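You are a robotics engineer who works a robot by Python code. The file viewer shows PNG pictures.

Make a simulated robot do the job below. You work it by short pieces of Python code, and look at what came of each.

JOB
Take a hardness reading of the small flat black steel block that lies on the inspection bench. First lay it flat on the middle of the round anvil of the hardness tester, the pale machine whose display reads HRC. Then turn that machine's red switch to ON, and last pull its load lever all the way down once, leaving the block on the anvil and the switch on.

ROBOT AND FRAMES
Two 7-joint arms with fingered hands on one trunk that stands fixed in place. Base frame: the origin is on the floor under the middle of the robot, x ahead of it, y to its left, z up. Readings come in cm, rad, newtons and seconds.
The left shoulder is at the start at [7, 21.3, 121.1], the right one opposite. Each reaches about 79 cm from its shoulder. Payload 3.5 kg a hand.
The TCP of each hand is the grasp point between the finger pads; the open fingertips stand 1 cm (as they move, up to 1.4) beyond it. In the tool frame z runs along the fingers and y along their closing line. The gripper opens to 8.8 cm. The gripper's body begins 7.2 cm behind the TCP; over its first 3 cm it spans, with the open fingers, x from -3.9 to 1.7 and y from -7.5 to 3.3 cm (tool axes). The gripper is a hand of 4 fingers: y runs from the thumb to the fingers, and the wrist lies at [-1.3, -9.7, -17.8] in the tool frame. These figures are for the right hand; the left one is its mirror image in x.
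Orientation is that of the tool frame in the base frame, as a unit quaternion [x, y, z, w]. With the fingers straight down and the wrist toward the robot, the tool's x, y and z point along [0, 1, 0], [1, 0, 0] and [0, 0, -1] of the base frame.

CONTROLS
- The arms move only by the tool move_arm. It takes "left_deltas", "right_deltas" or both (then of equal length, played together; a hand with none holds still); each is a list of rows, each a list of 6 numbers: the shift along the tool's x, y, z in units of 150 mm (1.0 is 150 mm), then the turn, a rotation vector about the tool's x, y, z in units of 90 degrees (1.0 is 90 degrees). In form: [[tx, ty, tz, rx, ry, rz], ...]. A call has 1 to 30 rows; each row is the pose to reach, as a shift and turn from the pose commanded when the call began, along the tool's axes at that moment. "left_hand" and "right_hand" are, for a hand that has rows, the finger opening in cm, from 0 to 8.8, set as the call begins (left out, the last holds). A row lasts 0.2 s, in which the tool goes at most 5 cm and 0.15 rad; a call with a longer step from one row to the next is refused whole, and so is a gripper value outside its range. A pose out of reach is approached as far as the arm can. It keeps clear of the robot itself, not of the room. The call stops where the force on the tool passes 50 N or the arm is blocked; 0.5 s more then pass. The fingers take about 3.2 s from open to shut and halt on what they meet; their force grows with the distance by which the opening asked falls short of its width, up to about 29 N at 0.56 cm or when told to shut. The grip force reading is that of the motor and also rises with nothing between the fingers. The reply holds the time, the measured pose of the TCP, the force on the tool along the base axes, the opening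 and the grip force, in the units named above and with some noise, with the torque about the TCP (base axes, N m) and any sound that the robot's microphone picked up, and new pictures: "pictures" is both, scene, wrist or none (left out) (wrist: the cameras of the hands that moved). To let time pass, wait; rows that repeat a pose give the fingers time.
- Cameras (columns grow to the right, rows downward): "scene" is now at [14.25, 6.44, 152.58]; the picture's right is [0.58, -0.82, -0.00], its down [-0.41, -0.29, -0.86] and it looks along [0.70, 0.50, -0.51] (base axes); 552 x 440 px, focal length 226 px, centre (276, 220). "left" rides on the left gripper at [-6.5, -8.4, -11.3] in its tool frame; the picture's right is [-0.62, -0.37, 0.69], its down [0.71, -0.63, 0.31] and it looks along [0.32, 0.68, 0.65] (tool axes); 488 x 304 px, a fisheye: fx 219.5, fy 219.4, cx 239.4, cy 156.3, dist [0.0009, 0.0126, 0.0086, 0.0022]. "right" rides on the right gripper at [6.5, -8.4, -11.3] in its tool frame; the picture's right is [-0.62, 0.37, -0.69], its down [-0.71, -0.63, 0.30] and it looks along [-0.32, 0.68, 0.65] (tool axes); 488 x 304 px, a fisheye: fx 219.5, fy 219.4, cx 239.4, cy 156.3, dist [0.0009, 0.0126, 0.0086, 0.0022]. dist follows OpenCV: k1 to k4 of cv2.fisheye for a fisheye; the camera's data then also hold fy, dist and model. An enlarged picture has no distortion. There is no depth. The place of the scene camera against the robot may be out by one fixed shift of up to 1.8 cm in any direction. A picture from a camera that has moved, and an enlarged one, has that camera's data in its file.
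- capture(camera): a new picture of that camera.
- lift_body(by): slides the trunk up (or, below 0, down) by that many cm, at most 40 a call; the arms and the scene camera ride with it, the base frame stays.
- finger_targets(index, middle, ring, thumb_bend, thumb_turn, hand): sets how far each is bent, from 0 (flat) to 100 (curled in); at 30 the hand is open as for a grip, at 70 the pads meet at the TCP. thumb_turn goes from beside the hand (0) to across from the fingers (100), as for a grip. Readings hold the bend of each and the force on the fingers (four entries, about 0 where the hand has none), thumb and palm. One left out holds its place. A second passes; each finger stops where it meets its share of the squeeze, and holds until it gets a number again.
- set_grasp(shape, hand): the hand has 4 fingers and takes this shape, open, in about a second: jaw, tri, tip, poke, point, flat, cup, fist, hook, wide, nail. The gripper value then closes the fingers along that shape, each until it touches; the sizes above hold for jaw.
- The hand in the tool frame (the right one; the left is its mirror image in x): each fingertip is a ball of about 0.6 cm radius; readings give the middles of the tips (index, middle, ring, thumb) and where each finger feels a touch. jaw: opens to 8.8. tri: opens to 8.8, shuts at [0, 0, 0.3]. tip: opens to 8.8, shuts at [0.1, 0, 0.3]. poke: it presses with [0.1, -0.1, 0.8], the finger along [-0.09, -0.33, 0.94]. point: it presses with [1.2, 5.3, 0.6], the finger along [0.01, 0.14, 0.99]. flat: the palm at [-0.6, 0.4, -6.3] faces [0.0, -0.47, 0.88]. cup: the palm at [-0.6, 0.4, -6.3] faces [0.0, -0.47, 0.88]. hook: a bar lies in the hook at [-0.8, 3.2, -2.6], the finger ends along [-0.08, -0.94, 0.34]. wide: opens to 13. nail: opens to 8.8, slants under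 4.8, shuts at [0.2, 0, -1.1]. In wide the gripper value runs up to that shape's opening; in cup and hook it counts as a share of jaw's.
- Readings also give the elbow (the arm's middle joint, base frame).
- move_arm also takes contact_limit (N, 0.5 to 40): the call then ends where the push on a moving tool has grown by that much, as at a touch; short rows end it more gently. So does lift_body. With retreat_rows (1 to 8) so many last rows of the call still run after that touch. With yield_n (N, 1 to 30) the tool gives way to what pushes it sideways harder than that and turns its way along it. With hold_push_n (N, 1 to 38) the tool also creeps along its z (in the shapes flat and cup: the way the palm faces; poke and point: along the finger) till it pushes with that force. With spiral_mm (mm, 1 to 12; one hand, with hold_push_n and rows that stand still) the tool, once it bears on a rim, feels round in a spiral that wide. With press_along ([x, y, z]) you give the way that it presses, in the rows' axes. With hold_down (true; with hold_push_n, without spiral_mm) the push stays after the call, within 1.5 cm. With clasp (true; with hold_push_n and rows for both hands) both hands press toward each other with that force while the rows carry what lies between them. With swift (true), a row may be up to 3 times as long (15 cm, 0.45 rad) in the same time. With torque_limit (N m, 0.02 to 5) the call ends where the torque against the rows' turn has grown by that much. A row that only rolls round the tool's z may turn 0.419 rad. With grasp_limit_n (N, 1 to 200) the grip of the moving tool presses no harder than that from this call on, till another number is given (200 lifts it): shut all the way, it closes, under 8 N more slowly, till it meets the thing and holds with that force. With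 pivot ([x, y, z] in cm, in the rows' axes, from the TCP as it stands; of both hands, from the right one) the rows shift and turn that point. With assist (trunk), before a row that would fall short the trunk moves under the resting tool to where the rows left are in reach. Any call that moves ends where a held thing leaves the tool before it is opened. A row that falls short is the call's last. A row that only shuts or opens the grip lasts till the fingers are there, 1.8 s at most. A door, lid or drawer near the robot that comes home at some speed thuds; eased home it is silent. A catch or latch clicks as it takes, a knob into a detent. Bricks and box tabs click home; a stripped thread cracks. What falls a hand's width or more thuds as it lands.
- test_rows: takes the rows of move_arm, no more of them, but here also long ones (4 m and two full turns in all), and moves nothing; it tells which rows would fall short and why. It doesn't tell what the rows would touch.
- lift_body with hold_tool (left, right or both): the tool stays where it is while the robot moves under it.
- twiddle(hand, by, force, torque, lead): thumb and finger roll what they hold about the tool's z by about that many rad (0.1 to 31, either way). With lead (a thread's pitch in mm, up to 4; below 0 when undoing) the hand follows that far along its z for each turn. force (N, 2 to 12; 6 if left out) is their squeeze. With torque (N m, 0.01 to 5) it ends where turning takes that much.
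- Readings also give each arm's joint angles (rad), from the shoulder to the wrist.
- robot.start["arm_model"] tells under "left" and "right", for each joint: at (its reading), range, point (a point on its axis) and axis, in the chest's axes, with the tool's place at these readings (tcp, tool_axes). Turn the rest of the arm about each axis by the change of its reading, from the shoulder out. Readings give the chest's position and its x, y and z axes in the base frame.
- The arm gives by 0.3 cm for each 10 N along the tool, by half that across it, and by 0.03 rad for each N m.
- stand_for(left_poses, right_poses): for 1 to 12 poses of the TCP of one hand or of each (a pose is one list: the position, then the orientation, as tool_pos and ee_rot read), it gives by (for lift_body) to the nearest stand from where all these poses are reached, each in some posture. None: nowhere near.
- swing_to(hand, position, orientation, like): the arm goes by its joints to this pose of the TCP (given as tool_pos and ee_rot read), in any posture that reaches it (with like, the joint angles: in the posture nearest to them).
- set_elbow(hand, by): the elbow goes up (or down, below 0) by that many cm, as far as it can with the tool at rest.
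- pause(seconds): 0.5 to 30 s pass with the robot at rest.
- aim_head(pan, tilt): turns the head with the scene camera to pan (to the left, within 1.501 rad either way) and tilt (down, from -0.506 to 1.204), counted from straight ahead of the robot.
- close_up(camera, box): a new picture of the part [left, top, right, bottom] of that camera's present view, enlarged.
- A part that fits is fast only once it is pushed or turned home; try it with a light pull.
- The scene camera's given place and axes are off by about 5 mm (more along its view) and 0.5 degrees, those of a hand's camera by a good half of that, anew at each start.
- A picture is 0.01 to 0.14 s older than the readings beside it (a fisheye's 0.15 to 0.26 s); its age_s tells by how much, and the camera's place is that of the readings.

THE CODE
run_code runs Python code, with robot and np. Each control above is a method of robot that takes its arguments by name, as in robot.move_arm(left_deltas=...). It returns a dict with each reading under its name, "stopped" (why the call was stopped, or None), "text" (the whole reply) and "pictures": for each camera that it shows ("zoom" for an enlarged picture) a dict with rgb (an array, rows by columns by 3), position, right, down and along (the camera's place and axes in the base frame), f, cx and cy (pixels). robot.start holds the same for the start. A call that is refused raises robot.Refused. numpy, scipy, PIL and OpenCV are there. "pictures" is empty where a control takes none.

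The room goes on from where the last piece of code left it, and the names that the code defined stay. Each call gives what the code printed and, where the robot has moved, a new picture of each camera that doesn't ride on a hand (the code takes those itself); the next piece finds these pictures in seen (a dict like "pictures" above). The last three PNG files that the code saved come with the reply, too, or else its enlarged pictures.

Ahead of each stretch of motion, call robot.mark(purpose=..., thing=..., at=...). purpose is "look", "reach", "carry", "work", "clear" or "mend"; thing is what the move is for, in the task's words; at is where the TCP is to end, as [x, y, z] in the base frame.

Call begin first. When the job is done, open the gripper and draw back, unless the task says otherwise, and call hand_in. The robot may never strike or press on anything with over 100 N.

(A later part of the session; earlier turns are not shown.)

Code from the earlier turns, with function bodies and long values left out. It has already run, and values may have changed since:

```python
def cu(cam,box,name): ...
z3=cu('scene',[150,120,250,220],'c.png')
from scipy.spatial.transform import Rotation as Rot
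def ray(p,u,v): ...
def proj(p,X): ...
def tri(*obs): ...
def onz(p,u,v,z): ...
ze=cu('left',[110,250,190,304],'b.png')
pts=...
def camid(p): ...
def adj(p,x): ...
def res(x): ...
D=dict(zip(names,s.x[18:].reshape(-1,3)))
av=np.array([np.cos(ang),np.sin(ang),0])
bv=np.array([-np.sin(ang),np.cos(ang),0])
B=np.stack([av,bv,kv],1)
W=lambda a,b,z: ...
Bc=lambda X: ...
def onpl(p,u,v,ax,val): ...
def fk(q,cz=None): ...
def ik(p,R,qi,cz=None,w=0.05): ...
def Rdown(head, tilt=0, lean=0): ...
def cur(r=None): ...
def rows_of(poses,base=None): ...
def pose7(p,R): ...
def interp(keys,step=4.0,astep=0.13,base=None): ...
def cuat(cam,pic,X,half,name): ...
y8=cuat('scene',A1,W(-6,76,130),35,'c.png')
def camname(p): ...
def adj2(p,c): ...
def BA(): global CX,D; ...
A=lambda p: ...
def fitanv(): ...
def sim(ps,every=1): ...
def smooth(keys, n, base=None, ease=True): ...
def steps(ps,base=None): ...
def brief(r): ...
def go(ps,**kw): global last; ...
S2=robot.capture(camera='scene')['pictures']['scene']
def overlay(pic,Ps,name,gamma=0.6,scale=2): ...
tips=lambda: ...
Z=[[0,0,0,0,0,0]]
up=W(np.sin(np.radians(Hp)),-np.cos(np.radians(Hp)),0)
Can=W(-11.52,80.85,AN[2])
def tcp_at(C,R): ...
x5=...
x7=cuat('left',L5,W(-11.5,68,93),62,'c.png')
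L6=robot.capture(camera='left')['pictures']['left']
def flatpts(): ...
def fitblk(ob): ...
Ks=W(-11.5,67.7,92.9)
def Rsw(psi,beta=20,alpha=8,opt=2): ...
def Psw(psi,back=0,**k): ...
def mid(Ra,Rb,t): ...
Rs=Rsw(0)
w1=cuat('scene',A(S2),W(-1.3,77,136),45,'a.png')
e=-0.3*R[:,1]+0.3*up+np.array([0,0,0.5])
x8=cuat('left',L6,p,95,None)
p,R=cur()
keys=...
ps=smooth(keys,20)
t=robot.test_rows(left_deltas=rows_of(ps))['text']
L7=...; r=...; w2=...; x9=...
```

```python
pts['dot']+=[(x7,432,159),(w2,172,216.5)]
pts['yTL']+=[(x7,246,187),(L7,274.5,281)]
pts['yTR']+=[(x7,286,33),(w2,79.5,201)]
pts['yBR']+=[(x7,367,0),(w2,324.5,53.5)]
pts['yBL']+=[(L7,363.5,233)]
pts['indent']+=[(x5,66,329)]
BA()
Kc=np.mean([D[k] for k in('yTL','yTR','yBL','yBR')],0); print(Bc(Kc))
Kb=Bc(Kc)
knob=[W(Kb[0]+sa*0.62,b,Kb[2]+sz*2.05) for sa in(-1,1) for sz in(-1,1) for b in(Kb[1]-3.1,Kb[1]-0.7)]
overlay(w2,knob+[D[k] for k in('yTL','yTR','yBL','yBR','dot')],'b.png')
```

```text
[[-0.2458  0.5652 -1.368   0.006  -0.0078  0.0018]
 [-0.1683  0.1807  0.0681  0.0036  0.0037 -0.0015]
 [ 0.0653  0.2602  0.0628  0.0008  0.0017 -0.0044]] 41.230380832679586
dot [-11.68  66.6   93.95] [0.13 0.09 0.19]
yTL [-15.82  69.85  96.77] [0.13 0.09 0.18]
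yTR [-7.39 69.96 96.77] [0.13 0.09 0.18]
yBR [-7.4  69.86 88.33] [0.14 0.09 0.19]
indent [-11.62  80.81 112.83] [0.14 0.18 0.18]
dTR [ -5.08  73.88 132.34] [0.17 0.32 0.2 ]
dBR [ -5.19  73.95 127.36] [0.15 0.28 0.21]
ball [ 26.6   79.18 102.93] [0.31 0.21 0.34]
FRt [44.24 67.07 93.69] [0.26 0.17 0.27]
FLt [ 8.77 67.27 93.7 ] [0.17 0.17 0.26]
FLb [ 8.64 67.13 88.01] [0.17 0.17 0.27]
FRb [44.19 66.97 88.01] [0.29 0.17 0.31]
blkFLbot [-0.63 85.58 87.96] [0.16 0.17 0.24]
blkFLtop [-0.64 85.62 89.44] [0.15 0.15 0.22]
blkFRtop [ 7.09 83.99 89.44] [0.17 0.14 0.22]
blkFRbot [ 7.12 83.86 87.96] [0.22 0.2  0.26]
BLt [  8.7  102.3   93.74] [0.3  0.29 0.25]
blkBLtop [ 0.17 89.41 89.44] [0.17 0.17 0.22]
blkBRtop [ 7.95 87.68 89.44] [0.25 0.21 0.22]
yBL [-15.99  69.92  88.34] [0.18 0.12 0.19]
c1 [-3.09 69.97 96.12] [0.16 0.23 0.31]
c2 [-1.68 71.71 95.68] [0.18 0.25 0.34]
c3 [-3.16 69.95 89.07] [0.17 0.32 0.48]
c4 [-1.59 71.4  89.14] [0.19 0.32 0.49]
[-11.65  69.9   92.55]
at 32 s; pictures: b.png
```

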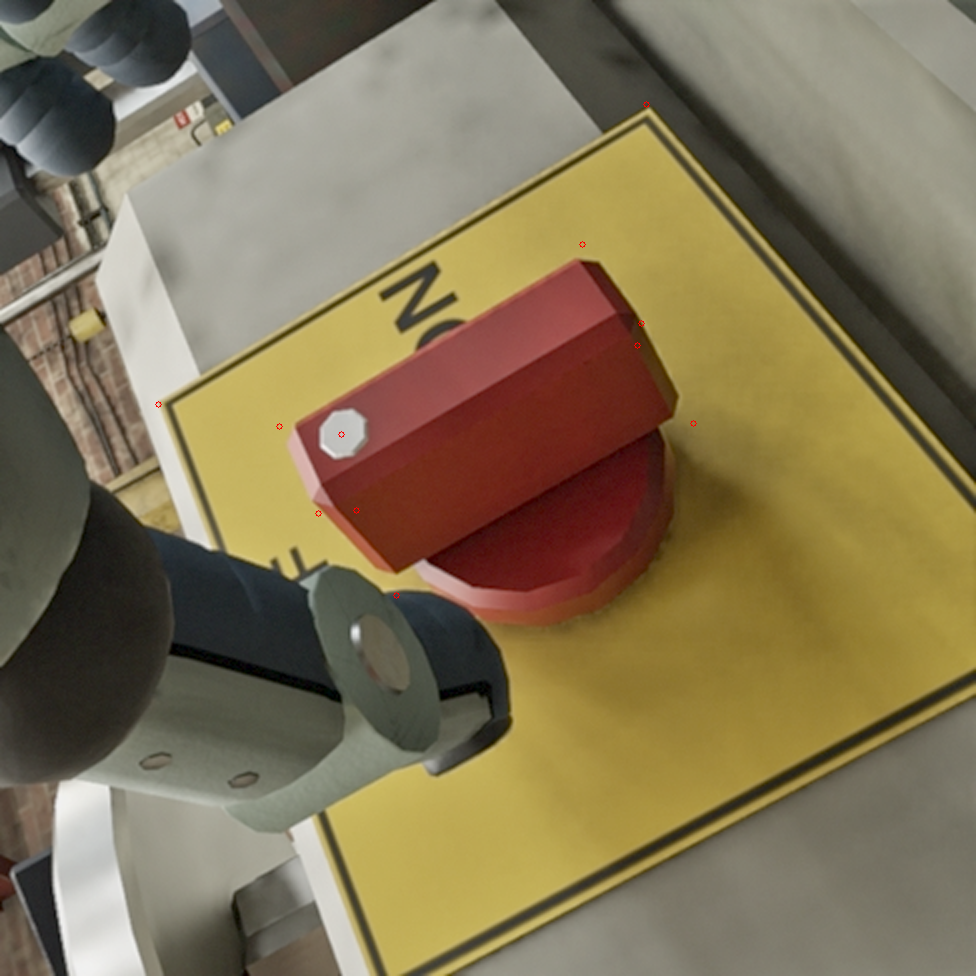

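```python
Ks=W(-11.66,67.8,92.58)
ps=smooth([Psw(0)],7)
r=go(ps,left_hand=3.0,contact_limit=4)
if r['stopped'] is None:
    last=robot.move_arm(left_deltas=Z,left_hand=0,grasp_limit_n=20); brief(last)
L8=robot.capture(camera='left')['pictures']['left']
w3=cuat('left',L8,Ks,70,None); overlay(w3,tips(),'a.png')
w4=cuat('scene',A(S2),Ks,28,'b.png')
```

```text
stopped None | t 34.0 | tcp [-11.72  67.59  92.63] | F [ 0.43 -0.85  0.1 ] T [-0.03 -0.06  0.01] | w 2.97 g 0.1
 bend [56.0, 56.0, 95.0, 57.0, 100.0] ff [0.1, 0.1, 0.0, 0.1, 0.0, 0.1] tips [[-0.7, 2.09, 0.34], [0.67, 2.06, 0.39], [2.09, -0.46, -4.62], [-0.06, -2.26, 0.26]]
 tips bench [[-9.6, 67.38, 91.96], [-9.63, 67.9, 93.23], [-12.84, 64.07, 96.14], [-13.92, 68.11, 92.37]]
 q [2.834, 0.972, -1.216, 1.92, -1.309, 0.101, -2.641] elbow [-24.86  42.11 122.35] chest [0.33, 0.32, 109.02]
  > left joints allow a turn about the tool's z of: [2.618, -0.349]
stopped None | t 36.1 | tcp [-11.68  67.5   92.63] | F [-0.01  2.55  0.3 ] T [ 0.05 -0.04  0.03] | w 0.9 g 19.7
 bend [63.0, 64.0, 98.0, 69.0, 100.0] ff [9.5, 8.7, 0.1, 0.0, 17.9, 0.0] tips [[-0.74, 1.35, 0.33], [0.56, 1.34, 0.26], [2.06, -0.6, -5.08], [-0.01, -0.64, 0.19]]
 tips bench [[-10.29, 67.38, 91.89], [-10.31, 67.76, 93.14], [-12.99, 63.57, 96.27], [-12.28, 67.76, 92.52]]
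 q [2.833, 0.974, -1.215, 1.916, -1.307, 0.103, -2.637] elbow [-24.86  42.11 122.35] chest [0.36, 0.33, 109.02]
  > left_touch: [[-0.84, 0.96, 0.29], [0.57, 1.03, 0.17], -, [0.06, -0.21, 0.18]]
  > left joints allow a turn about the tool's z of: [2.618, -0.349]
at 36 s; pictures: scene, a.png, b.png
```

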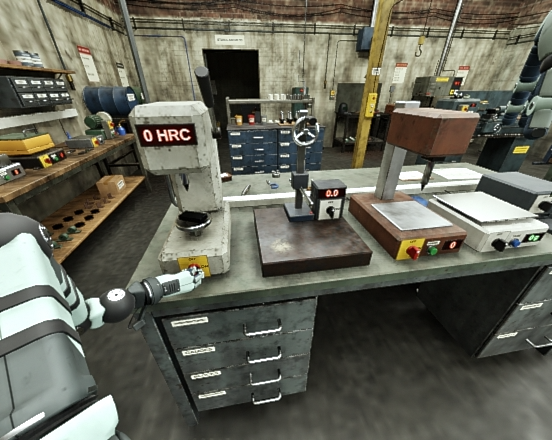

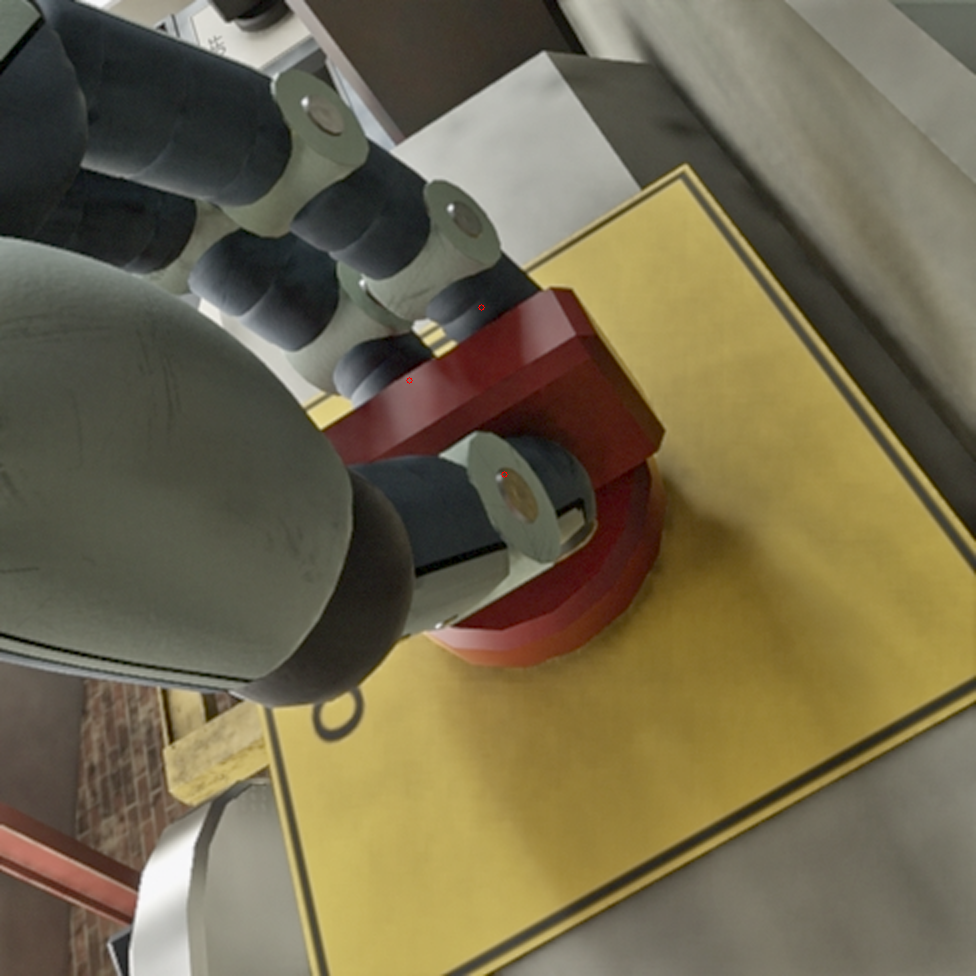

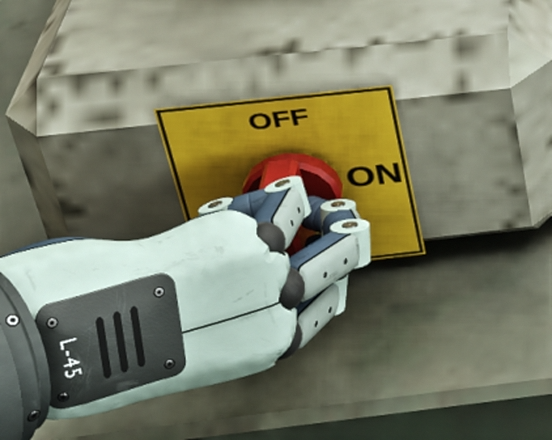

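```python
p,R=cur()
Kax=W(-11.38,67.8,92.62)
def about(p,R,c,ax,deg):
    Q=Rot.from_rotvec(ax*np.radians(deg)).as_matrix(); return (c+Q@(p-c),Q@R)
n=14; t=np.arange(1,n+1)/n; t=0.5*t+0.5*(3*t**2-2*t**3)
ps=[about(p,R,Kax,bv,91*x) for x in t]; print(steps(ps))
tt=robot.test_rows(left_deltas=rows_of(ps))['text']; print(tt)
if 'every row is in reach' in tt:
    robot.mark(purpose='work',thing='red switch of the hardness tester',at=list(map(float,ps[-1][0].round(1))))
    Rs0=R
    r=go(ps,torque_limit=0.7)
    print('turned',np.degrees(B.T@Rot.from_matrix(cur()[1]@Rs0.T).as_rotvec()))
    L8=robot.capture(camera='left')['pictures']['left']
    w3=cuat('left',L8,Ks,75,None); overlay(w3,tips(),'a.png')
    w4=cuat('scene',A(S2),Ks,28,'b.png')
```

```text
(np.float64(0.041889759578008355), 0.14122919355423508)
every row is in reach
left fingertips at the last pose, as now bent (base frame): [[39.3, 56.1, 91.6], [40.5, 55.5, 91.6], [39.8, 50.2, 94.1], [40.1, 55.8, 93.5]]
stopped None | t 39.3 | tcp [-11.51  67.55  93.3 ] | F [-4.32  2.6   5.9 ] T [0.04 0.02 0.  ] | w 0.8 g 20.2
 bend [65.0, 66.0, 100.0, 69.0, 100.0] ff [7.6, 6.3, 0.0, 0.1, 19.9, 0.1] tips [[-0.73, 1.16, 0.24], [0.63, 1.14, 0.14], [2.05, -0.45, -5.46], [-0.13, -0.7, 0.17]]
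 tips bench [[-12.25, 67.38, 92.13], [-10.94, 67.76, 92.14], [-7.7, 63.25, 94.39], [-11.71, 67.75, 93.98]]
 q [2.166, -0.194, -0.944, 2.145, -0.25, 0.283, -2.281] elbow [ 10.38  35.72 124.09] chest [0.33, 0.13, 109.16]
  > left_touch: [[-0.76, 0.91, 0.27], [0.62, 0.79, 0.25], -, [-0.14, -0.36, 0.38]]
  > left joints allow a turn about the tool's z of: [0.698, -1.222]
turned [ 0.28648563 91.37289855  0.66690944]
at 39 s; pictures: scene, a.png, b.png
```

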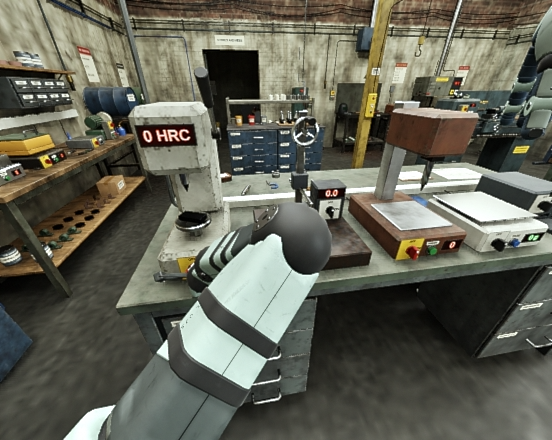

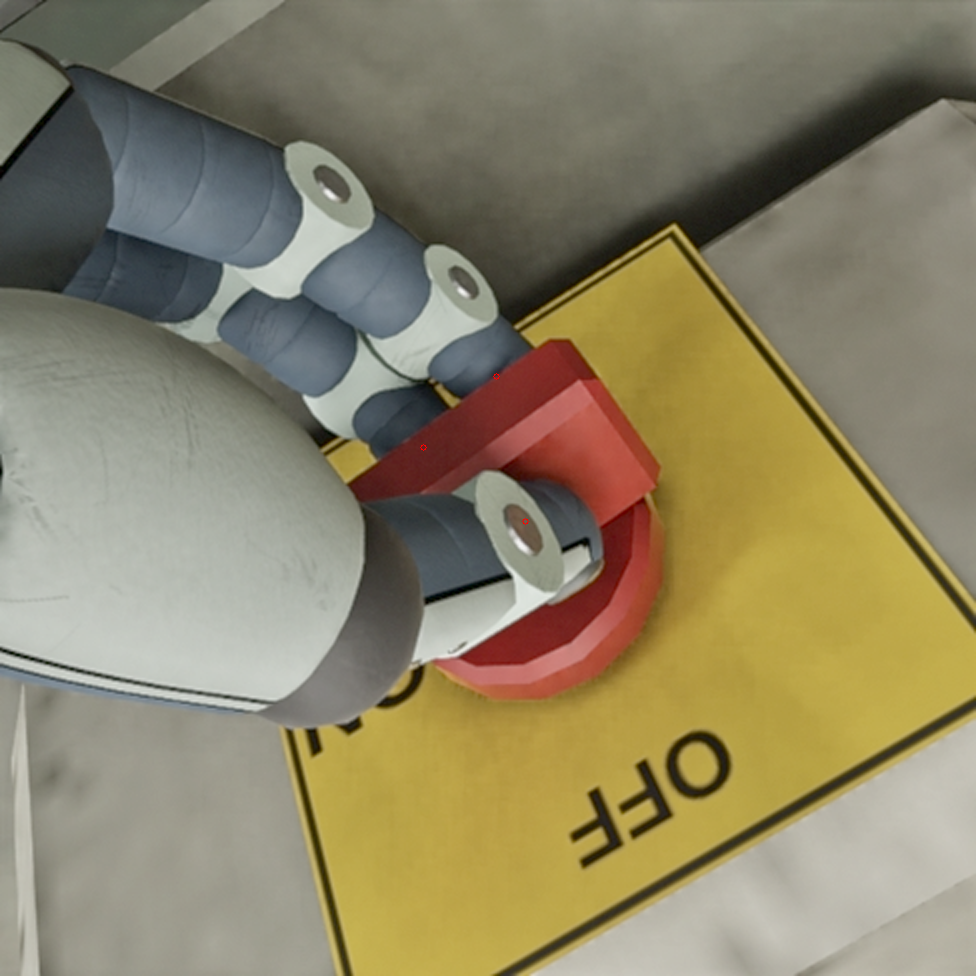

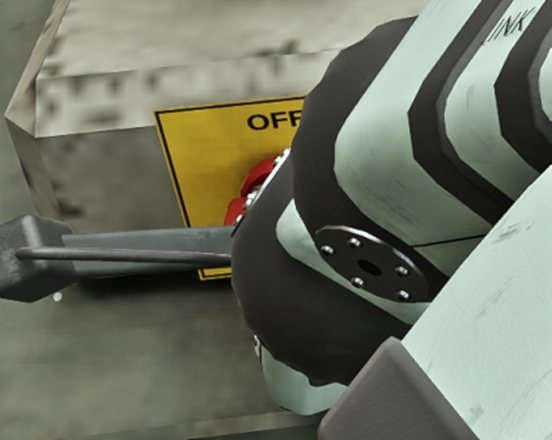

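```python
print(last['text'][-500:]); print([k for k in last if 'sound' in k])
e1=onpl(A(w3),553/2,338/2,1,66.8);e2=onpl(A(w3),352/2,483/2,1,66.8);print(e1,e2,np.degrees(np.arctan2(*(e2-e1)[[2,0]])))
e1=onpl(A(w3),675/2,222/2,1,69.9);e2=onpl(A(w3),322/2,447/2,1,69.9);print(e1,e2,np.degrees(np.arctan2(*(e2-e1)[[2,0]])))
for n,o in {'end':[(z3,318,66),(w1,245,63)],'gs':[(z3,346,158),(w1,285,229),(ze,228,340)],'hub':[(z3,368,233),(w1,317,365),(y8,424,222),(ze,330,225)]}.items():
    X,e=tri(*[(A(p),u,v) for p,u,v in o]); print(n,Bc(X),e)
for a in(-1.6,-1.9,-2.2):
    print(a,onpl(A(w1),245,63,0,a),onpl(A(z3),318,66,0,a),onpl(A(ze),228,340,0,a),onpl(A(ze),128,480,0,a),onpl(A(ze),318,235,0,a))
print(onpl(A(w1),210,66,1,71),onpl(A(w1),280,66,1,71))
```

```text
.1, 0.0, 0.0, 0.1, 0.0, 0.0]
right_fingertips: [[0.51, 4.85, 0.35], [-0.9, 5.04, 0.29], [-2.29, 5.01, -0.04], [-0.05, -5.01, 0.07]]
right_joint angles: [2.841, -0.316, 0.225, 0.546, -0.106, -1.614, 0.494]
right_elbow: [17.91, -11.27, 134.84]
left joints allow a turn about the tool's z of: [0.698, -1.222]
trunk travel left (down, up): [-65.5, 18.5]
chest position: [0.33, 0.13, 109.16]
chest axes: [[1.0, 0.0001, -0.0023], [-0.0001, 1.0, -0.001], [0.0023, 0.001, 1.0]]
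head pan, tilt: [0.618, 0.531]
[]
[-13.14  66.8   92.65] [-10.19  66.8   92.88] 4.458109978098204
[-15.52  69.9   89.05] [-8.93 69.9  89.02] -0.2608287574529394
end [ -1.47  70.43 142.17] [0.02, 0.02]
gs [ -1.5  78.1 135.6] [0.07, 0.06, 0.03]
hub [ -1.59  86.71 127.95] [0.02, 0.08, 0.03, 0.07]
-1.6 [ -1.6   71.81 142.24] [ -1.6   71.32 142.03] [ -1.6   78.34 135.51] [ -1.6   72.17 140.23] [ -1.6   85.74 129.02]
-1.9 [ -1.9   74.52 142.38] [ -1.9   73.93 141.6 ] [ -1.9   78.91 135.24] [ -1.9   72.64 140.04] [ -1.9   86.41 128.66]
-2.2 [ -2.2   77.23 142.52] [ -2.2   76.54 141.18] [ -2.2   79.48 134.98] [ -2.2   73.11 139.85] [ -2.2   87.09 128.3 ]
[ -2.92  71.   142.09] [ -0.12  71.   142.1 ]
at 39 s; pictures: none, as the robot has not moved
```

```python
p,R=cur()
Kax=W(-11.62,67.8,93.05)
ps=[about(p,R,Kax,bv,x) for x in (2,4,6)]
ps=[(pp+W(-0.04,0,0.05)*(i+1),RR) for i,(pp,RR) in enumerate(ps)]
r=go(ps,torque_limit=0.3)
print('turned',np.degrees(B.T@Rot.from_matrix(cur()[1]@Rs0.T).as_rotvec()))
w3=cuat('left',L8,Ks,75,None); overlay(w3,tips(),'a.png')
```

```text
stopped None | t 40.3 | tcp [-11.52  67.57  93.33] | F [-1.    1.98  2.2 ] T [ 0.06 -0.08  0.05] | w 0.89 g 19.9
 bend [64.0, 66.0, 100.0, 68.0, 100.0] ff [10.2, 6.2, 0.1, 0.1, 19.3, 0.0] tips [[-0.73, 1.16, 0.24], [0.63, 1.14, 0.14], [2.05, -0.45, -5.46], [-0.13, -0.7, 0.17]]
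 tips bench [[-12.37, 67.4, 92.24], [-11.06, 67.79, 92.12], [-7.62, 63.28, 94.04], [-11.66, 67.77, 94.02]]
 q [2.138, -0.227, -0.902, 2.135, -0.143, 0.25, -2.258] elbow [ 10.92  35.39 123.46] chest [0.37, 0.16, 109.21]
  > left_touch: [[-0.78, 0.97, 0.29], [0.62, 0.82, 0.21], -, [0.01, -0.43, 0.2]]
  > left joints allow a turn about the tool's z of: [0.698, -1.396]
turned [ 0.2656885  96.89269662  0.72860408]
at 40 s; pictures: scene, a.png
```

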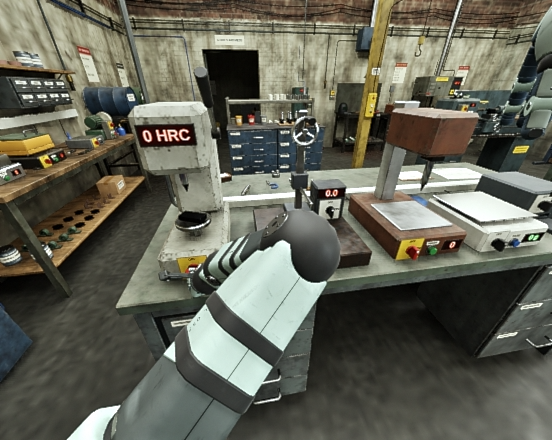

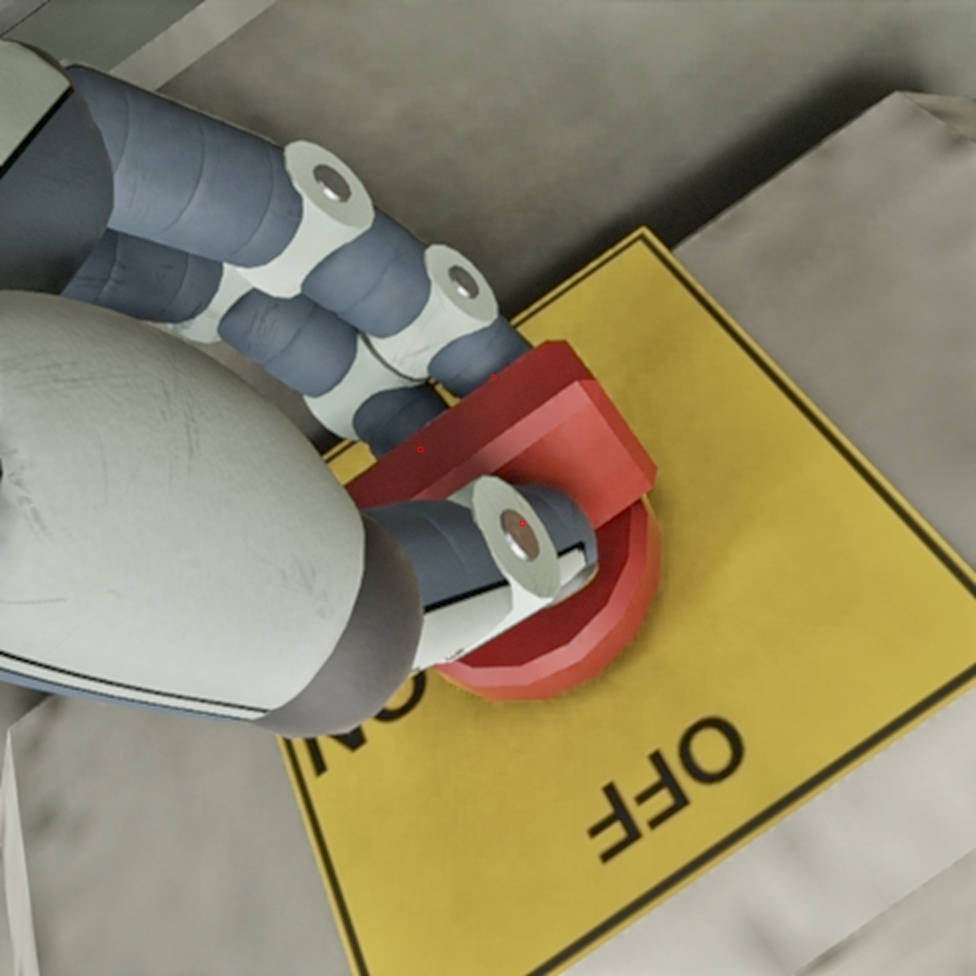

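```python
Hb=W(-1.55,86.7,128.1)
def Plev(phi,psi=0,delta=20,r=18.8,back=0):
    R=Rsw(psi,beta=delta,alpha=0)
    Q=Rot.from_rotvec(-av*np.radians(phi)).as_matrix(); R=Q@R
    c=Hb+Q@(-bv*(r+back))
    return (c-R@np.array([0,0.2,0.25]),R)
print(Bc(Plev(41.3)[0]),(B.T@Plev(41.3)[1]).round(2))
def sim2(ps,q,cz,every=1):
    for i,(p,R) in enumerate(ps):
        q,e=ik(p,R,q,cz,w=0.2); P=fk(q,cz)[2]
        if i%every==0 or i==len(ps)-1: print(i,Bc(p).round(1),q.round(2),round(e,2),'el',Bc(P[3]).round(0),'j5',Bc(P[4]).round(0),'j6',Bc(P[5]).round(0),'cam',Bc(p+R@[-6.5,-8.4,-11.3]).round(0))
    return q
p,R=cur()
for psi,dz in [(0,15),(30,17)]:
    print('psi',psi)
    base=(p+W(0,-5,1.5+dz),R); pe,Re=Plev(41.3,psi,back=5.5)
    ps=smooth([(W(-6,63,130),mid(R,Re,0.55)),(pe,Re)],18,base=base)
    q=sim2(ps,np.array(last['left_joint angles']),109.2+dz,4)
    q=sim2([Plev(a,psi) for a in np.arange(41.3,-50,-7.5)],q,109.2+dz,2)
```

```text
[ -1.75  72.46 140.73] [[ 0.    1.    0.  ]
 [ 0.88  0.    0.48]
 [ 0.48  0.   -0.88]]
psi 0
0 [-11.2  62.6 111.1] [ 2.29 -0.34 -0.9   2.32 -0.2   0.23 -2.29] 0.0 el [ 11.  31. 142.] j5 [ -0.  45. 128.] j6 [ -3.  48. 123.] cam [-13.  51. 121.]
4 [ -9.1  62.6 118.7] [ 2.62 -0.3  -0.98  2.18 -0.39 -0.22 -2.26] 0.0 el [  5.  27. 149.] j5 [ -3.  45. 139.] j6 [ -3.  50. 134.] cam [-12.  52. 129.]
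8 [ -6.5  62.9 128.3] [ 2.91 -0.12 -0.95  1.84 -0.53 -0.71 -1.91] 0.0 el [ -3.  25. 153.] j5 [ -8.  47. 149.] j6 [ -6.  53. 146.] cam [-12.  52. 138.]
12 [ -3.9  64.7 137.2] [ 2.97  0.17 -0.93  1.32 -1.   -0.97 -1.16] 0.0 el [-11.  30. 152.] j5 [-14.  52. 155.] j6 [ -9.  57. 155.] cam [-11.  54. 146.]
16 [ -2.   67.8 143.4] [ 2.95  0.52 -0.52  0.84 -0.93 -1.25 -0.76] 0.0 el [-16.  36. 148.] j5 [-17.  57. 157.] j6 [-11.  60. 160.] cam [-10.  57. 150.]
17 [ -1.8  68.3 144.4] [ 2.94  0.56 -0.44  0.77 -0.86 -1.29 -0.75] 0.0 el [-17.  37. 148.] j5 [-17.  57. 157.] j6 [-11.  61. 161.] cam [-10.  57. 151.]
0 [ -1.8  72.5 140.7] [ 2.8   0.64 -0.38  0.67 -0.81 -1.27 -0.84] 0.0 el [-16.  40. 145.] j5 [-16.  61. 154.] j6 [-11.  65. 157.] cam [-10.  61. 148.]
2 [ -1.8  69.7 136.6] [ 2.97  0.23 -0.96  1.44 -0.94 -0.52 -1.16] 0.0 el [-12.  31. 152.] j5 [-16.  53. 151.] j6 [-11.  58. 150.] cam [-10.  57. 140.]
4 [ -1.8  68.  131.9] [ 2.96  0.09 -1.06  1.89 -0.94 -0.06 -1.57] 0.0 el [ -9.  28. 153.] j5 [-16.  48. 145.] j6 [-11.  54. 142.] cam [-10.  55. 132.]
6 [ -1.8  67.7 127. ] [ 2.92  0.21 -1.04  2.15 -1.02  0.35 -2.06] 0.0 el [-11.  31. 152.] j5 [-16.  47. 137.] j6 [-11.  51. 133.] cam [-10.  55. 124.]
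8 [ -1.8  68.6 122.1] [ 2.82  0.59 -0.93  2.19 -1.28  0.6  -2.76] 0.0 el [-17.  39. 146.] j5 [-18.  48. 125.] j6 [-11.  51. 124.] cam [-10.  57. 116.]
10 [ -1.8  70.8 117.6] [ 2.56  0.8  -0.77  1.96 -1.47  0.63 -3.  ] 2.92 el [-17.  45. 139.] j5 [-19.  53. 118.] j6 [-12.  55. 118.] cam [-10.  61. 109.]
12 [ -1.8  74.1 113.9] [ 2.17  1.05 -0.37  1.47 -1.47  0.48 -3.  ] 6.09 el [-20.  48. 130.] j5 [-20.  59. 110.] j6 [-13.  62. 111.] cam [-10.  67. 103.]
psi 30
0 [-11.2  62.6 112.9] [ 2.28 -0.34 -0.9   2.32 -0.19  0.23 -2.3 ] 0.0 el [ 11.  31. 143.] j5 [  0.  45. 130.] j6 [ -3.  48. 124.] cam [-13.  51. 123.]
4 [ -9.2  62.6 119.6] [ 2.56 -0.33 -0.97  2.19 -0.35 -0.19 -2.33] 0.0 el [  7.  27. 149.] j5 [ -2.  45. 139.] j6 [ -3.  50. 134.] cam [-12.  52. 130.]
8 [ -6.5  62.9 128.4] [ 2.81 -0.2  -0.96  1.87 -0.5  -0.7  -2.11] 0.0 el [  0.  26. 153.] j5 [ -5.  47. 149.] j6 [ -3.  53. 146.] cam [-11.  53. 140.]
12 [ -3.9  64.7 137. ] [ 2.96  0.14 -0.73  1.39 -0.52 -1.17 -1.75] 0.0 el [ -9.  29. 154.] j5 [ -8.  52. 156.] j6 [ -5.  58. 156.] cam [-11.  56. 148.]
16 [ -2.   67.8 143.4] [ 2.85  0.45 -0.35  0.8  -0.32 -1.57 -1.6 ] 0.0 el [-13.  37. 150.] j5 [-10.  57. 160.] j6 [ -6.  63. 163.] cam [-10.  60. 154.]
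17 [ -1.7  68.4 144.4] [ 2.78  0.48 -0.26  0.66 -0.27 -1.66 -1.6 ] 0.0 el [-12.  38. 149.] j5 [ -9.  58. 160.] j6 [ -6.  64. 164.] cam [-10.  60. 155.]
0 [ -1.7  72.5 140.8] [ 2.6   0.55 -0.2   0.48 -0.23 -1.66 -1.68] 0.0 el [-11.  42. 146.] j5 [ -9.  62. 157.] j6 [ -6.  68. 160.] cam [-10.  64. 151.]
2 [ -1.7  69.7 136.7] [ 2.97  0.26 -0.68  1.37 -0.48 -0.92 -1.69] 0.0 el [-12.  32. 153.] j5 [-10.  54. 154.] j6 [ -6.  60. 154.] cam [-10.  59. 144.]
4 [ -1.7  68.1 132. ] [ 2.97  0.02 -0.86  1.84 -0.57 -0.34 -1.86] 0.0 el [ -7.  27. 155.] j5 [-10.  48. 149.] j6 [ -6.  54. 146.] cam [-10.  56. 137.]
6 [ -1.7  67.7 127. ] [ 2.91  0.01 -0.86  2.15 -0.55  0.21 -2.11] 0.0 el [ -6.  28. 154.] j5 [ -9.  46. 142.] j6 [ -6.  51. 137.] cam [-10.  55. 128.]
8 [ -1.7  68.6 122.2] [ 2.75  0.21 -0.8   2.27 -0.67  0.77 -2.47] 0.0 el [ -7.  35. 152.] j5 [-10.  47. 133.] j6 [ -6.  50. 127.] cam [-10.  56. 120.]
10 [ -1.7  70.8 117.7] [ 2.2   0.29 -0.87  2.1  -1.47  1.23 -3.  ] 0.57 el [ -1.  44. 141.] j5 [-12.  51. 123.] j6 [ -6.  51. 118.] cam [-10.  59. 112.]
12 [ -1.7  74.  113.9] [ 1.71  0.13 -0.98  1.78 -1.3   1.78 -2.56] 0.0 el [  6.  45. 129.] j5 [ -9.  56. 116.] j6 [ -6.  55. 109.] cam [-10.  64. 106.]
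at 40 s; pictures: none, as the robot has not moved
```

```python
p,R=cur()
for psi,de,dz in [(45,12,16),(55,10,16),(40,15,16)]:
    print('psi',psi,de)
    base=(p+W(0,-5,1.5+dz),R); pe,Re=Plev(41.3,psi,de,back=5.5)
    ps=smooth([(W(-6,63,130),mid(R,Re,0.55)),(pe,Re)],12,base=base)
    q=sim2(ps,np.array(last['left_joint angles']),109.2+dz,12)
    arc=[Plev(a,psi,de) for a in np.arange(41.3,-50,-7.5)]
    q=sim2(arc,q,109.2+dz,2)
    al=[(a-[0,0,dz],b) for a,b in [base]+ps+arc]
    print(len(al),robot.test_rows(left_deltas=rows_of(al))['text'])
```

```text
psi 45 12
0 [-11.   62.6 112.7] [ 2.31 -0.34 -0.91  2.32 -0.21  0.2  -2.32] 0.0 el [ 11.  30. 143.] j5 [ -0.  45. 130.] j6 [ -3.  48. 124.] cam [-13.  51. 123.]
11 [ -1.6  68.4 144.4] [ 2.79  0.43 -0.32  0.67 -0.29 -1.67 -1.87] 0.0 el [-11.  38. 149.] j5 [ -8.  57. 160.] j6 [ -5.  62. 164.] cam [-10.  61. 155.]
0 [ -1.6  72.5 140.8] [ 2.63  0.5  -0.28  0.53 -0.26 -1.65 -1.93] 0.0 el [-10.  41. 146.] j5 [ -8.  61. 157.] j6 [ -5.  66. 160.] cam [-10.  65. 151.]
2 [ -1.6  69.7 136.7] [ 2.97  0.19 -0.68  1.4  -0.41 -0.92 -2.  ] 0.0 el [-10.  30. 153.] j5 [ -8.  53. 154.] j6 [ -5.  59. 154.] cam [-10.  60. 145.]
4 [ -1.6  68.1 132. ] [ 2.97 -0.04 -0.84  1.87 -0.49 -0.34 -2.12] 0.0 el [ -6.  26. 154.] j5 [ -8.  47. 148.] j6 [ -5.  53. 146.] cam [-10.  56. 137.]
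6 [ -1.6  67.7 127. ] [ 2.9  -0.07 -0.82  2.18 -0.45  0.23 -2.3 ] 0.0 el [ -4.  27. 153.] j5 [ -7.  45. 141.] j6 [ -5.  50. 136.] cam [-10.  55. 129.]
8 [ -1.6  68.6 122.2] [ 2.7   0.09 -0.77  2.29 -0.5   0.83 -2.51] 0.0 el [ -3.  34. 151.] j5 [ -7.  46. 133.] j6 [ -5.  49. 126.] cam [-10.  56. 121.]
10 [ -1.6  70.8 117.7] [ 2.2   0.07 -0.85  2.16 -0.83  1.37 -2.58] 0.01 el [  4.  41. 141.] j5 [ -7.  50. 124.] j6 [ -5.  51. 117.] cam [-10.  59. 113.]
12 [ -1.6  74.  113.9] [ 1.95  0.27 -0.67  1.85 -0.74  1.68 -2.68] 0.0 el [  2.  46. 134.] j5 [ -7.  55. 115.] j6 [ -5.  55. 108.] cam [-10.  63. 107.]
26 every row is in reach
left fingertips at the last pose, as now bent (base frame): [[52.4, 53.8, 96.8], [52.6, 52.6, 97.6], [49.1, 48.1, 95.6], [50.9, 53.5, 98.0]]
psi 55 10
0 [-11.   62.6 112.7] [ 2.31 -0.34 -0.91  2.32 -0.21  0.21 -2.33] 0.0 el [ 11.  30. 143.] j5 [ -0.  45. 130.] j6 [ -3.  48. 124.] cam [-13.  51. 123.]
11 [ -1.6  68.4 144.4] [ 2.76  0.4  -0.35  0.64 -0.29 -1.72 -2.03] 0.0 el [-10.  38. 149.] j5 [ -7.  57. 160.] j6 [ -4.  62. 164.] cam [-10.  62. 156.]
0 [ -1.6  72.5 140.8] [ 2.6   0.47 -0.31  0.49 -0.25 -1.71 -2.1 ] 0.0 el [ -9.  41. 146.] j5 [ -6.  60. 157.] j6 [ -4.  66. 160.] cam [-10.  66. 152.]
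2 [ -1.6  69.7 136.7] [ 2.95  0.16 -0.64  1.4  -0.29 -0.97 -2.2 ] 0.0 el [ -9.  30. 153.] j5 [ -7.  52. 154.] j6 [ -4.  59. 154.] cam [-10.  61. 146.]
4 [ -1.6  68.1 132. ] [ 2.97 -0.06 -0.78  1.87 -0.38 -0.38 -2.27] 0.0 el [ -5.  25. 154.] j5 [ -6.  47. 149.] j6 [ -4.  53. 146.] cam [-10.  57. 139.]
6 [ -1.6  67.7 127.1] [ 2.89 -0.1  -0.76  2.18 -0.32  0.2  -2.38] 0.0 el [ -3.  26. 153.] j5 [ -5.  45. 141.] j6 [ -4.  50. 136.] cam [-10.  55. 131.]
8 [ -1.6  68.6 122.2] [ 2.67 -0.01 -0.7   2.29 -0.27  0.82 -2.41] 0.0 el [ -0.  32. 150.] j5 [ -4.  46. 133.] j6 [ -4.  49. 126.] cam [-10.  56. 122.]
10 [ -1.6  70.8 117.7] [ 2.44  0.3  -0.48  2.18 -0.02  1.32 -2.46] 0.0 el [ -3.  41. 145.] j5 [ -3.  49. 124.] j6 [ -4.  51. 117.] cam [-10.  58. 114.]
12 [ -1.6  74.  113.9] [ 2.11  0.46 -0.34  1.88 -0.01  1.62 -2.53] 0.0 el [ -3.  47. 136.] j5 [ -3.  53. 115.] j6 [ -4.  55. 108.] cam [-10.  63. 108.]
26 every row is in reach
left fingertips at the last pose, as now bent (base frame): [[52.3, 53.9, 96.8], [52.7, 52.8, 97.5], [49.5, 48.1, 95.2], [50.9, 53.3, 98.0]]
psi 40 15
0 [-11.   62.6 112.7] [ 2.31 -0.34 -0.91  2.32 -0.21  0.2  -2.32] 0.0 el [ 11.  30. 143.] j5 [ -0.  45. 130.] j6 [ -3.  48. 124.] cam [-13.  51. 123.]
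11 [ -1.7  68.4 144.4] [ 2.77  0.45 -0.29  0.63 -0.25 -1.69 -1.79] 0.0 el [-11.  38. 149.] j5 [ -8.  57. 160.] j6 [ -5.  63. 164.] cam [-10.  61. 155.]
0 [ -1.7  72.5 140.8] [ 2.6   0.52 -0.24  0.46 -0.22 -1.69 -1.87] 0.0 el [-10.  42. 145.] j5 [ -8.  61. 157.] j6 [ -5.  67. 160.] cam [-10.  65. 151.]
2 [ -1.7  69.7 136.7] [ 2.97  0.21 -0.67  1.38 -0.42 -0.94 -1.89] 0.0 el [-11.  31. 153.] j5 [ -9.  53. 154.] j6 [ -5.  59. 154.] cam [-10.  60. 145.]
4 [ -1.7  68.1 132. ] [ 2.97 -0.03 -0.85  1.85 -0.51 -0.36 -2.02] 0.0 el [ -6.  26. 154.] j5 [ -8.  48. 149.] j6 [ -5.  54. 146.] cam [-10.  56. 137.]
6 [ -1.7  67.7 127. ] [ 2.91 -0.05 -0.83  2.16 -0.48  0.21 -2.22] 0.0 el [ -4.  27. 154.] j5 [ -8.  45. 141.] j6 [ -5.  50. 137.] cam [-10.  55. 129.]
8 [ -1.7  68.6 122.2] [ 2.72  0.11 -0.78  2.28 -0.54  0.8  -2.47] 0.0 el [ -4.  34. 151.] j5 [ -8.  46. 133.] j6 [ -5.  49. 127.] cam [-10.  56. 121.]
10 [ -1.7  70.8 117.7] [ 2.13  0.03 -0.96  2.15 -1.02  1.37 -2.53] 0.01 el [  6.  41. 139.] j5 [ -7.  50. 124.] j6 [ -5.  51. 117.] cam [-10.  59. 113.]
12 [ -1.7  74.  113.9] [ 1.91  0.22 -0.76  1.85 -0.91  1.69 -2.64] 0.0 el [  3.  46. 133.] j5 [ -7.  55. 115.] j6 [ -5.  55. 108.] cam [-10.  64. 106.]
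26 every row is in reach
left fingertips at the last pose, as now bent (base frame): [[52.5, 53.6, 96.8], [52.6, 52.6, 97.7], [49.0, 48.1, 95.9], [50.9, 53.5, 97.9]]
at 40 s; pictures: scene
```

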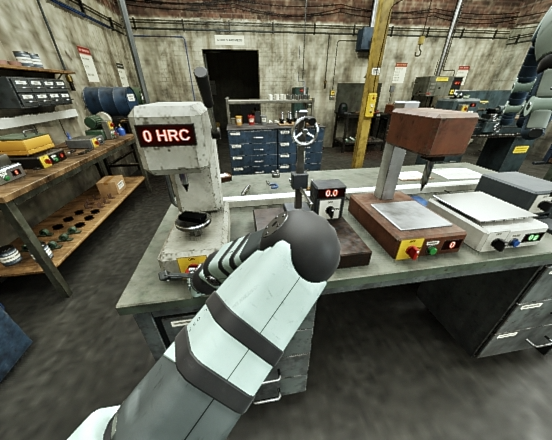

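```python
p,R=cur()
robot.mark(purpose='clear',thing='red switch of the hardness tester',at=list(map(float,(p+W(0.8,-5,1.5)).round(1))))
last=robot.move_arm(left_deltas=Z,left_hand=3.2); brief(last)
if last['left_width']>2.5:
    p,R=cur()
    r=go(smooth([(p+W(0.3,-2.5,0.2),R),(p+W(0.8,-5,1.5),R)],5))
    L9=robot.capture(camera='left')['pictures']['left']
    w3=cuat('left',L9,Ks,60,None); overlay(w3,[],'a.png')
    PL=lambda phi,back=0: Plev(phi,45,8,back=back)
    robot.mark(purpose='reach',thing='load lever of the hardness tester',at=list(map(float,PL(41.3)[0].round(1))))
    last=robot.lift_body(by=16); brief(last)
    S3=robot.capture(camera='scene')['pictures']['scene']
    w5=cuat('scene',A(S3),W(-1.5,77,136),40,'b.png')
    w6=cuat('scene',A(S3),W(-11.5,72,98),40,'c.png')
```

```text
stopped None | t 41.8 | tcp [-11.32  67.52  93.18] | F [-0.99 -0.71 -0.2 ] T [-0.01 -0.02  0.  ] | w 3.34 g 0.0
 bend [55.0, 55.0, 96.0, 53.0, 100.0] ff [0.1, 0.1, 0.0, 0.1, 0.0, 0.1] tips [[-0.74, 2.2, 0.31], [0.87, 2.33, 0.22], [2.12, -0.51, -4.76], [0.03, -2.25, 0.24]]
 tips bench [[-12.27, 67.27, 91.05], [-10.74, 67.74, 90.76], [-7.6, 63.9, 93.91], [-11.23, 68.03, 95.38]]
 q [2.136, -0.227, -0.899, 2.135, -0.147, 0.248, -2.257] elbow [ 11.25  35.03 123.42] chest [0.38, 0.14, 109.21]
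  > left joints allow a turn about the tool's z of: [0.698, -1.396]
stopped None | t 43.3 | tcp [-10.68  62.38  94.54] | F [-0.21 -0.35  0.2 ] T [ 0.02 -0.06  0.  ] | w 3.34 g 0.1
 bend [55.0, 55.0, 95.0, 54.0, 100.0] ff [0.0, 0.1, 0.1, 0.1, 0.0, 0.0] tips [[-0.74, 2.2, 0.31], [0.79, 2.16, 0.38], [2.12, -0.51, -4.76], [0.03, -2.25, 0.24]]
 tips bench [[-11.64, 62.13, 92.42], [-10.24, 62.74, 92.28], [-6.94, 58.78, 95.24], [-10.57, 62.9, 96.74]]
 q [2.351, -0.25, -0.698, 2.328, 0.054, 0.276, -2.278] elbow [  9.44  32.02 127.94] chest [0.36, 0.18, 109.05]
  > left joints allow a turn about the tool's z of: [0.175, -1.047]
stopped None | t 45.8 | tcp [-10.66  62.54 110.52] | F [ 0.42  0.   -0.1 ] T [-0.    0.07 -0.01] | w 3.34 g 0.1
 bend [55.0, 55.0, 95.0, 54.0, 100.0] ff [0.0, 0.1, 0.0, 0.0, 0.1, 0.0] tips [[-0.74, 2.2, 0.31], [0.79, 2.16, 0.38], [2.12, -0.51, -4.76], [0.03, -2.25, 0.24]]
 tips bench [[-11.62, 62.29, 108.4], [-10.21, 62.9, 108.26], [-6.94, 58.92, 111.22], [-10.55, 63.06, 112.72]]
 q [2.346, -0.246, -0.696, 2.325, 0.056, 0.278, -2.274] elbow [  9.55  31.97 144.1 ] chest [0.32, 0.18, 125.19]
at 46 s; pictures: scene, a.png, b.png, c.png
```

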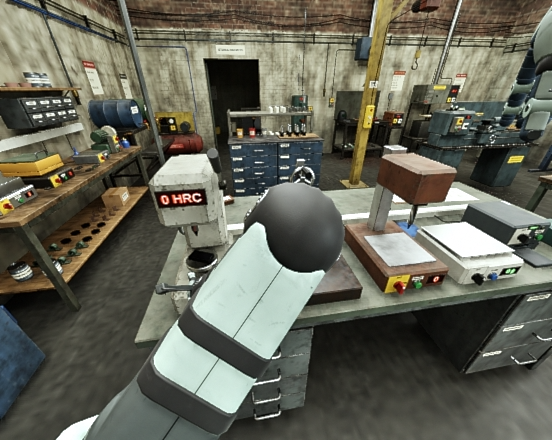

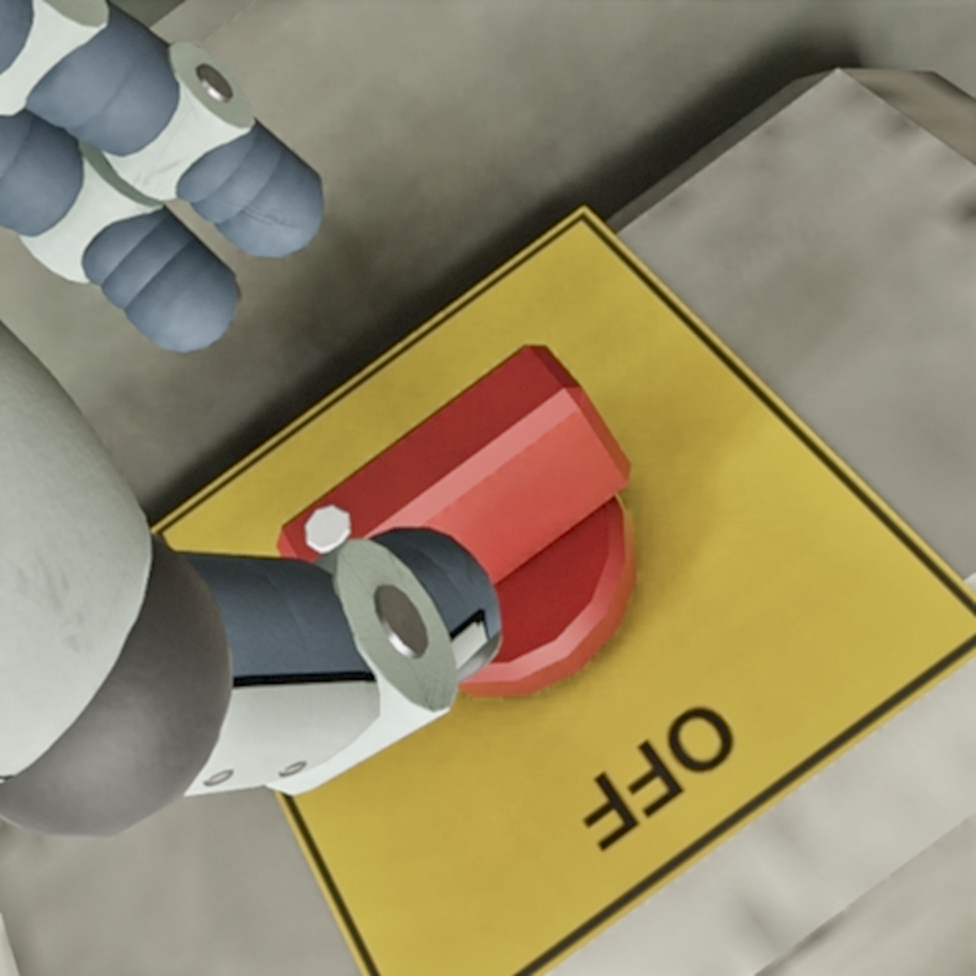

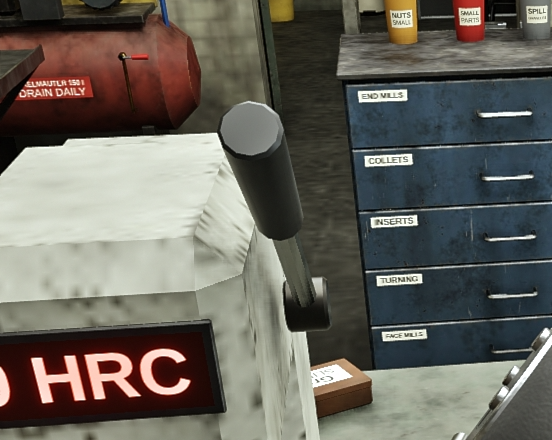

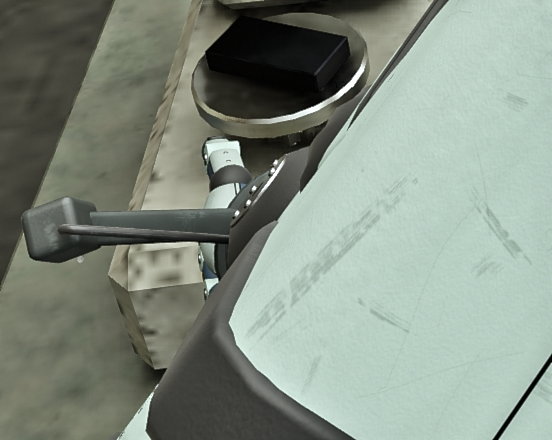

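```python
X,e=tri((A(z3),318,66),(A(w1),245,63),(A(w5),250,128)); print(Bc(X),e)
p,R=cur(); pe,Re=PL(41.3,6)
ps=smooth([(W(-6,62.8,129),mid(R,Re,0.55)),(W(-2.8,64.8,140.5),mid(R,Re,0.9)),(pe,Re)],16); print(steps(ps))
hp=[Hb+Rot.from_rotvec(-av*np.radians(41.3)).apply(-bv*r_) for r_ in np.arange(11,21.7,0.5)]
print([round(min(np.linalg.norm(a+b@np.array(t_)-h) for h in hp for t_ in ([-.7,3.7,.6],[.7,3.7,.6],[0,-3.7,.6])),1) for a,b in ps])
tt=robot.test_rows(left_deltas=rows_of(ps+[PL(a) for a in np.arange(41.3,-50,-7.5)]))['text']; print(tt)
if 'every row is in reach' in tt:
    r=go(ps,left_hand=6.0)
    L10=robot.capture(camera='left')['pictures']['left']
    overlay(L10,tips()+hp+[Hb],'a.png')
    w7=cuat('left',L10,hp[12],70,None); overlay(w7,tips()+hp+[Hb],'b.png')
    w8=cuat('scene',A(S3),W(-1.5,72,141),40,None); overlay(w8,tips()+hp+[Hb],'c.png')
```

```text
[ -1.46  70.37 142.17] [0.03, 0.02, 0.02]
(np.float64(2.8731565382104765), 0.083094005207266)
[np.float64(26.4), np.float64(25.0), np.float64(23.4), np.float64(21.7), np.float64(19.8), np.float64(17.9), np.float64(15.8), np.float64(13.8), np.float64(11.7), np.float64(9.6), np.float64(7.6), np.float64(6.1), np.float64(5.1), np.float64(4.6), np.float64(4.5), np.float64(4.6)]
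every row is in reach
left fingertips at the last pose, as now bent (base frame): [[53.3, 53.7, 112.7], [53.6, 52.6, 113.6], [49.1, 48.9, 112.2], [49.4, 53.7, 115.1]]
stopped None | t 50.1 | tcp [ -1.58  67.98 144.74] | F [-0.78 -0.64 -0.1 ] T [-0.01  0.01  0.02] | w 5.81 g 0.0
 bend [43.0, 43.0, 95.0, 45.0, 99.0] ff [0.0, 0.1, 0.1, 0.0, 0.0, 0.0] tips [[-0.83, 3.52, 0.25], [0.81, 3.55, 0.35], [2.12, -0.51, -4.76], [-0.04, -3.7, 0.17]]
 tips bench [[0.3, 66.03, 142.33], [1.46, 67.01, 142.95], [0.01, 66.19, 149.4], [-4.24, 69.8, 146.56]]
 q [2.826, 0.482, -0.318, 0.67, -0.674, -1.649, -1.557] elbow [-13.02  37.71 148.75] chest [0.43, 0.26, 125.13]
  > left joints allow a turn about the tool's z of: [0.524, -1.92]
at 50 s; pictures: scene, a.png, b.png, c.png
```

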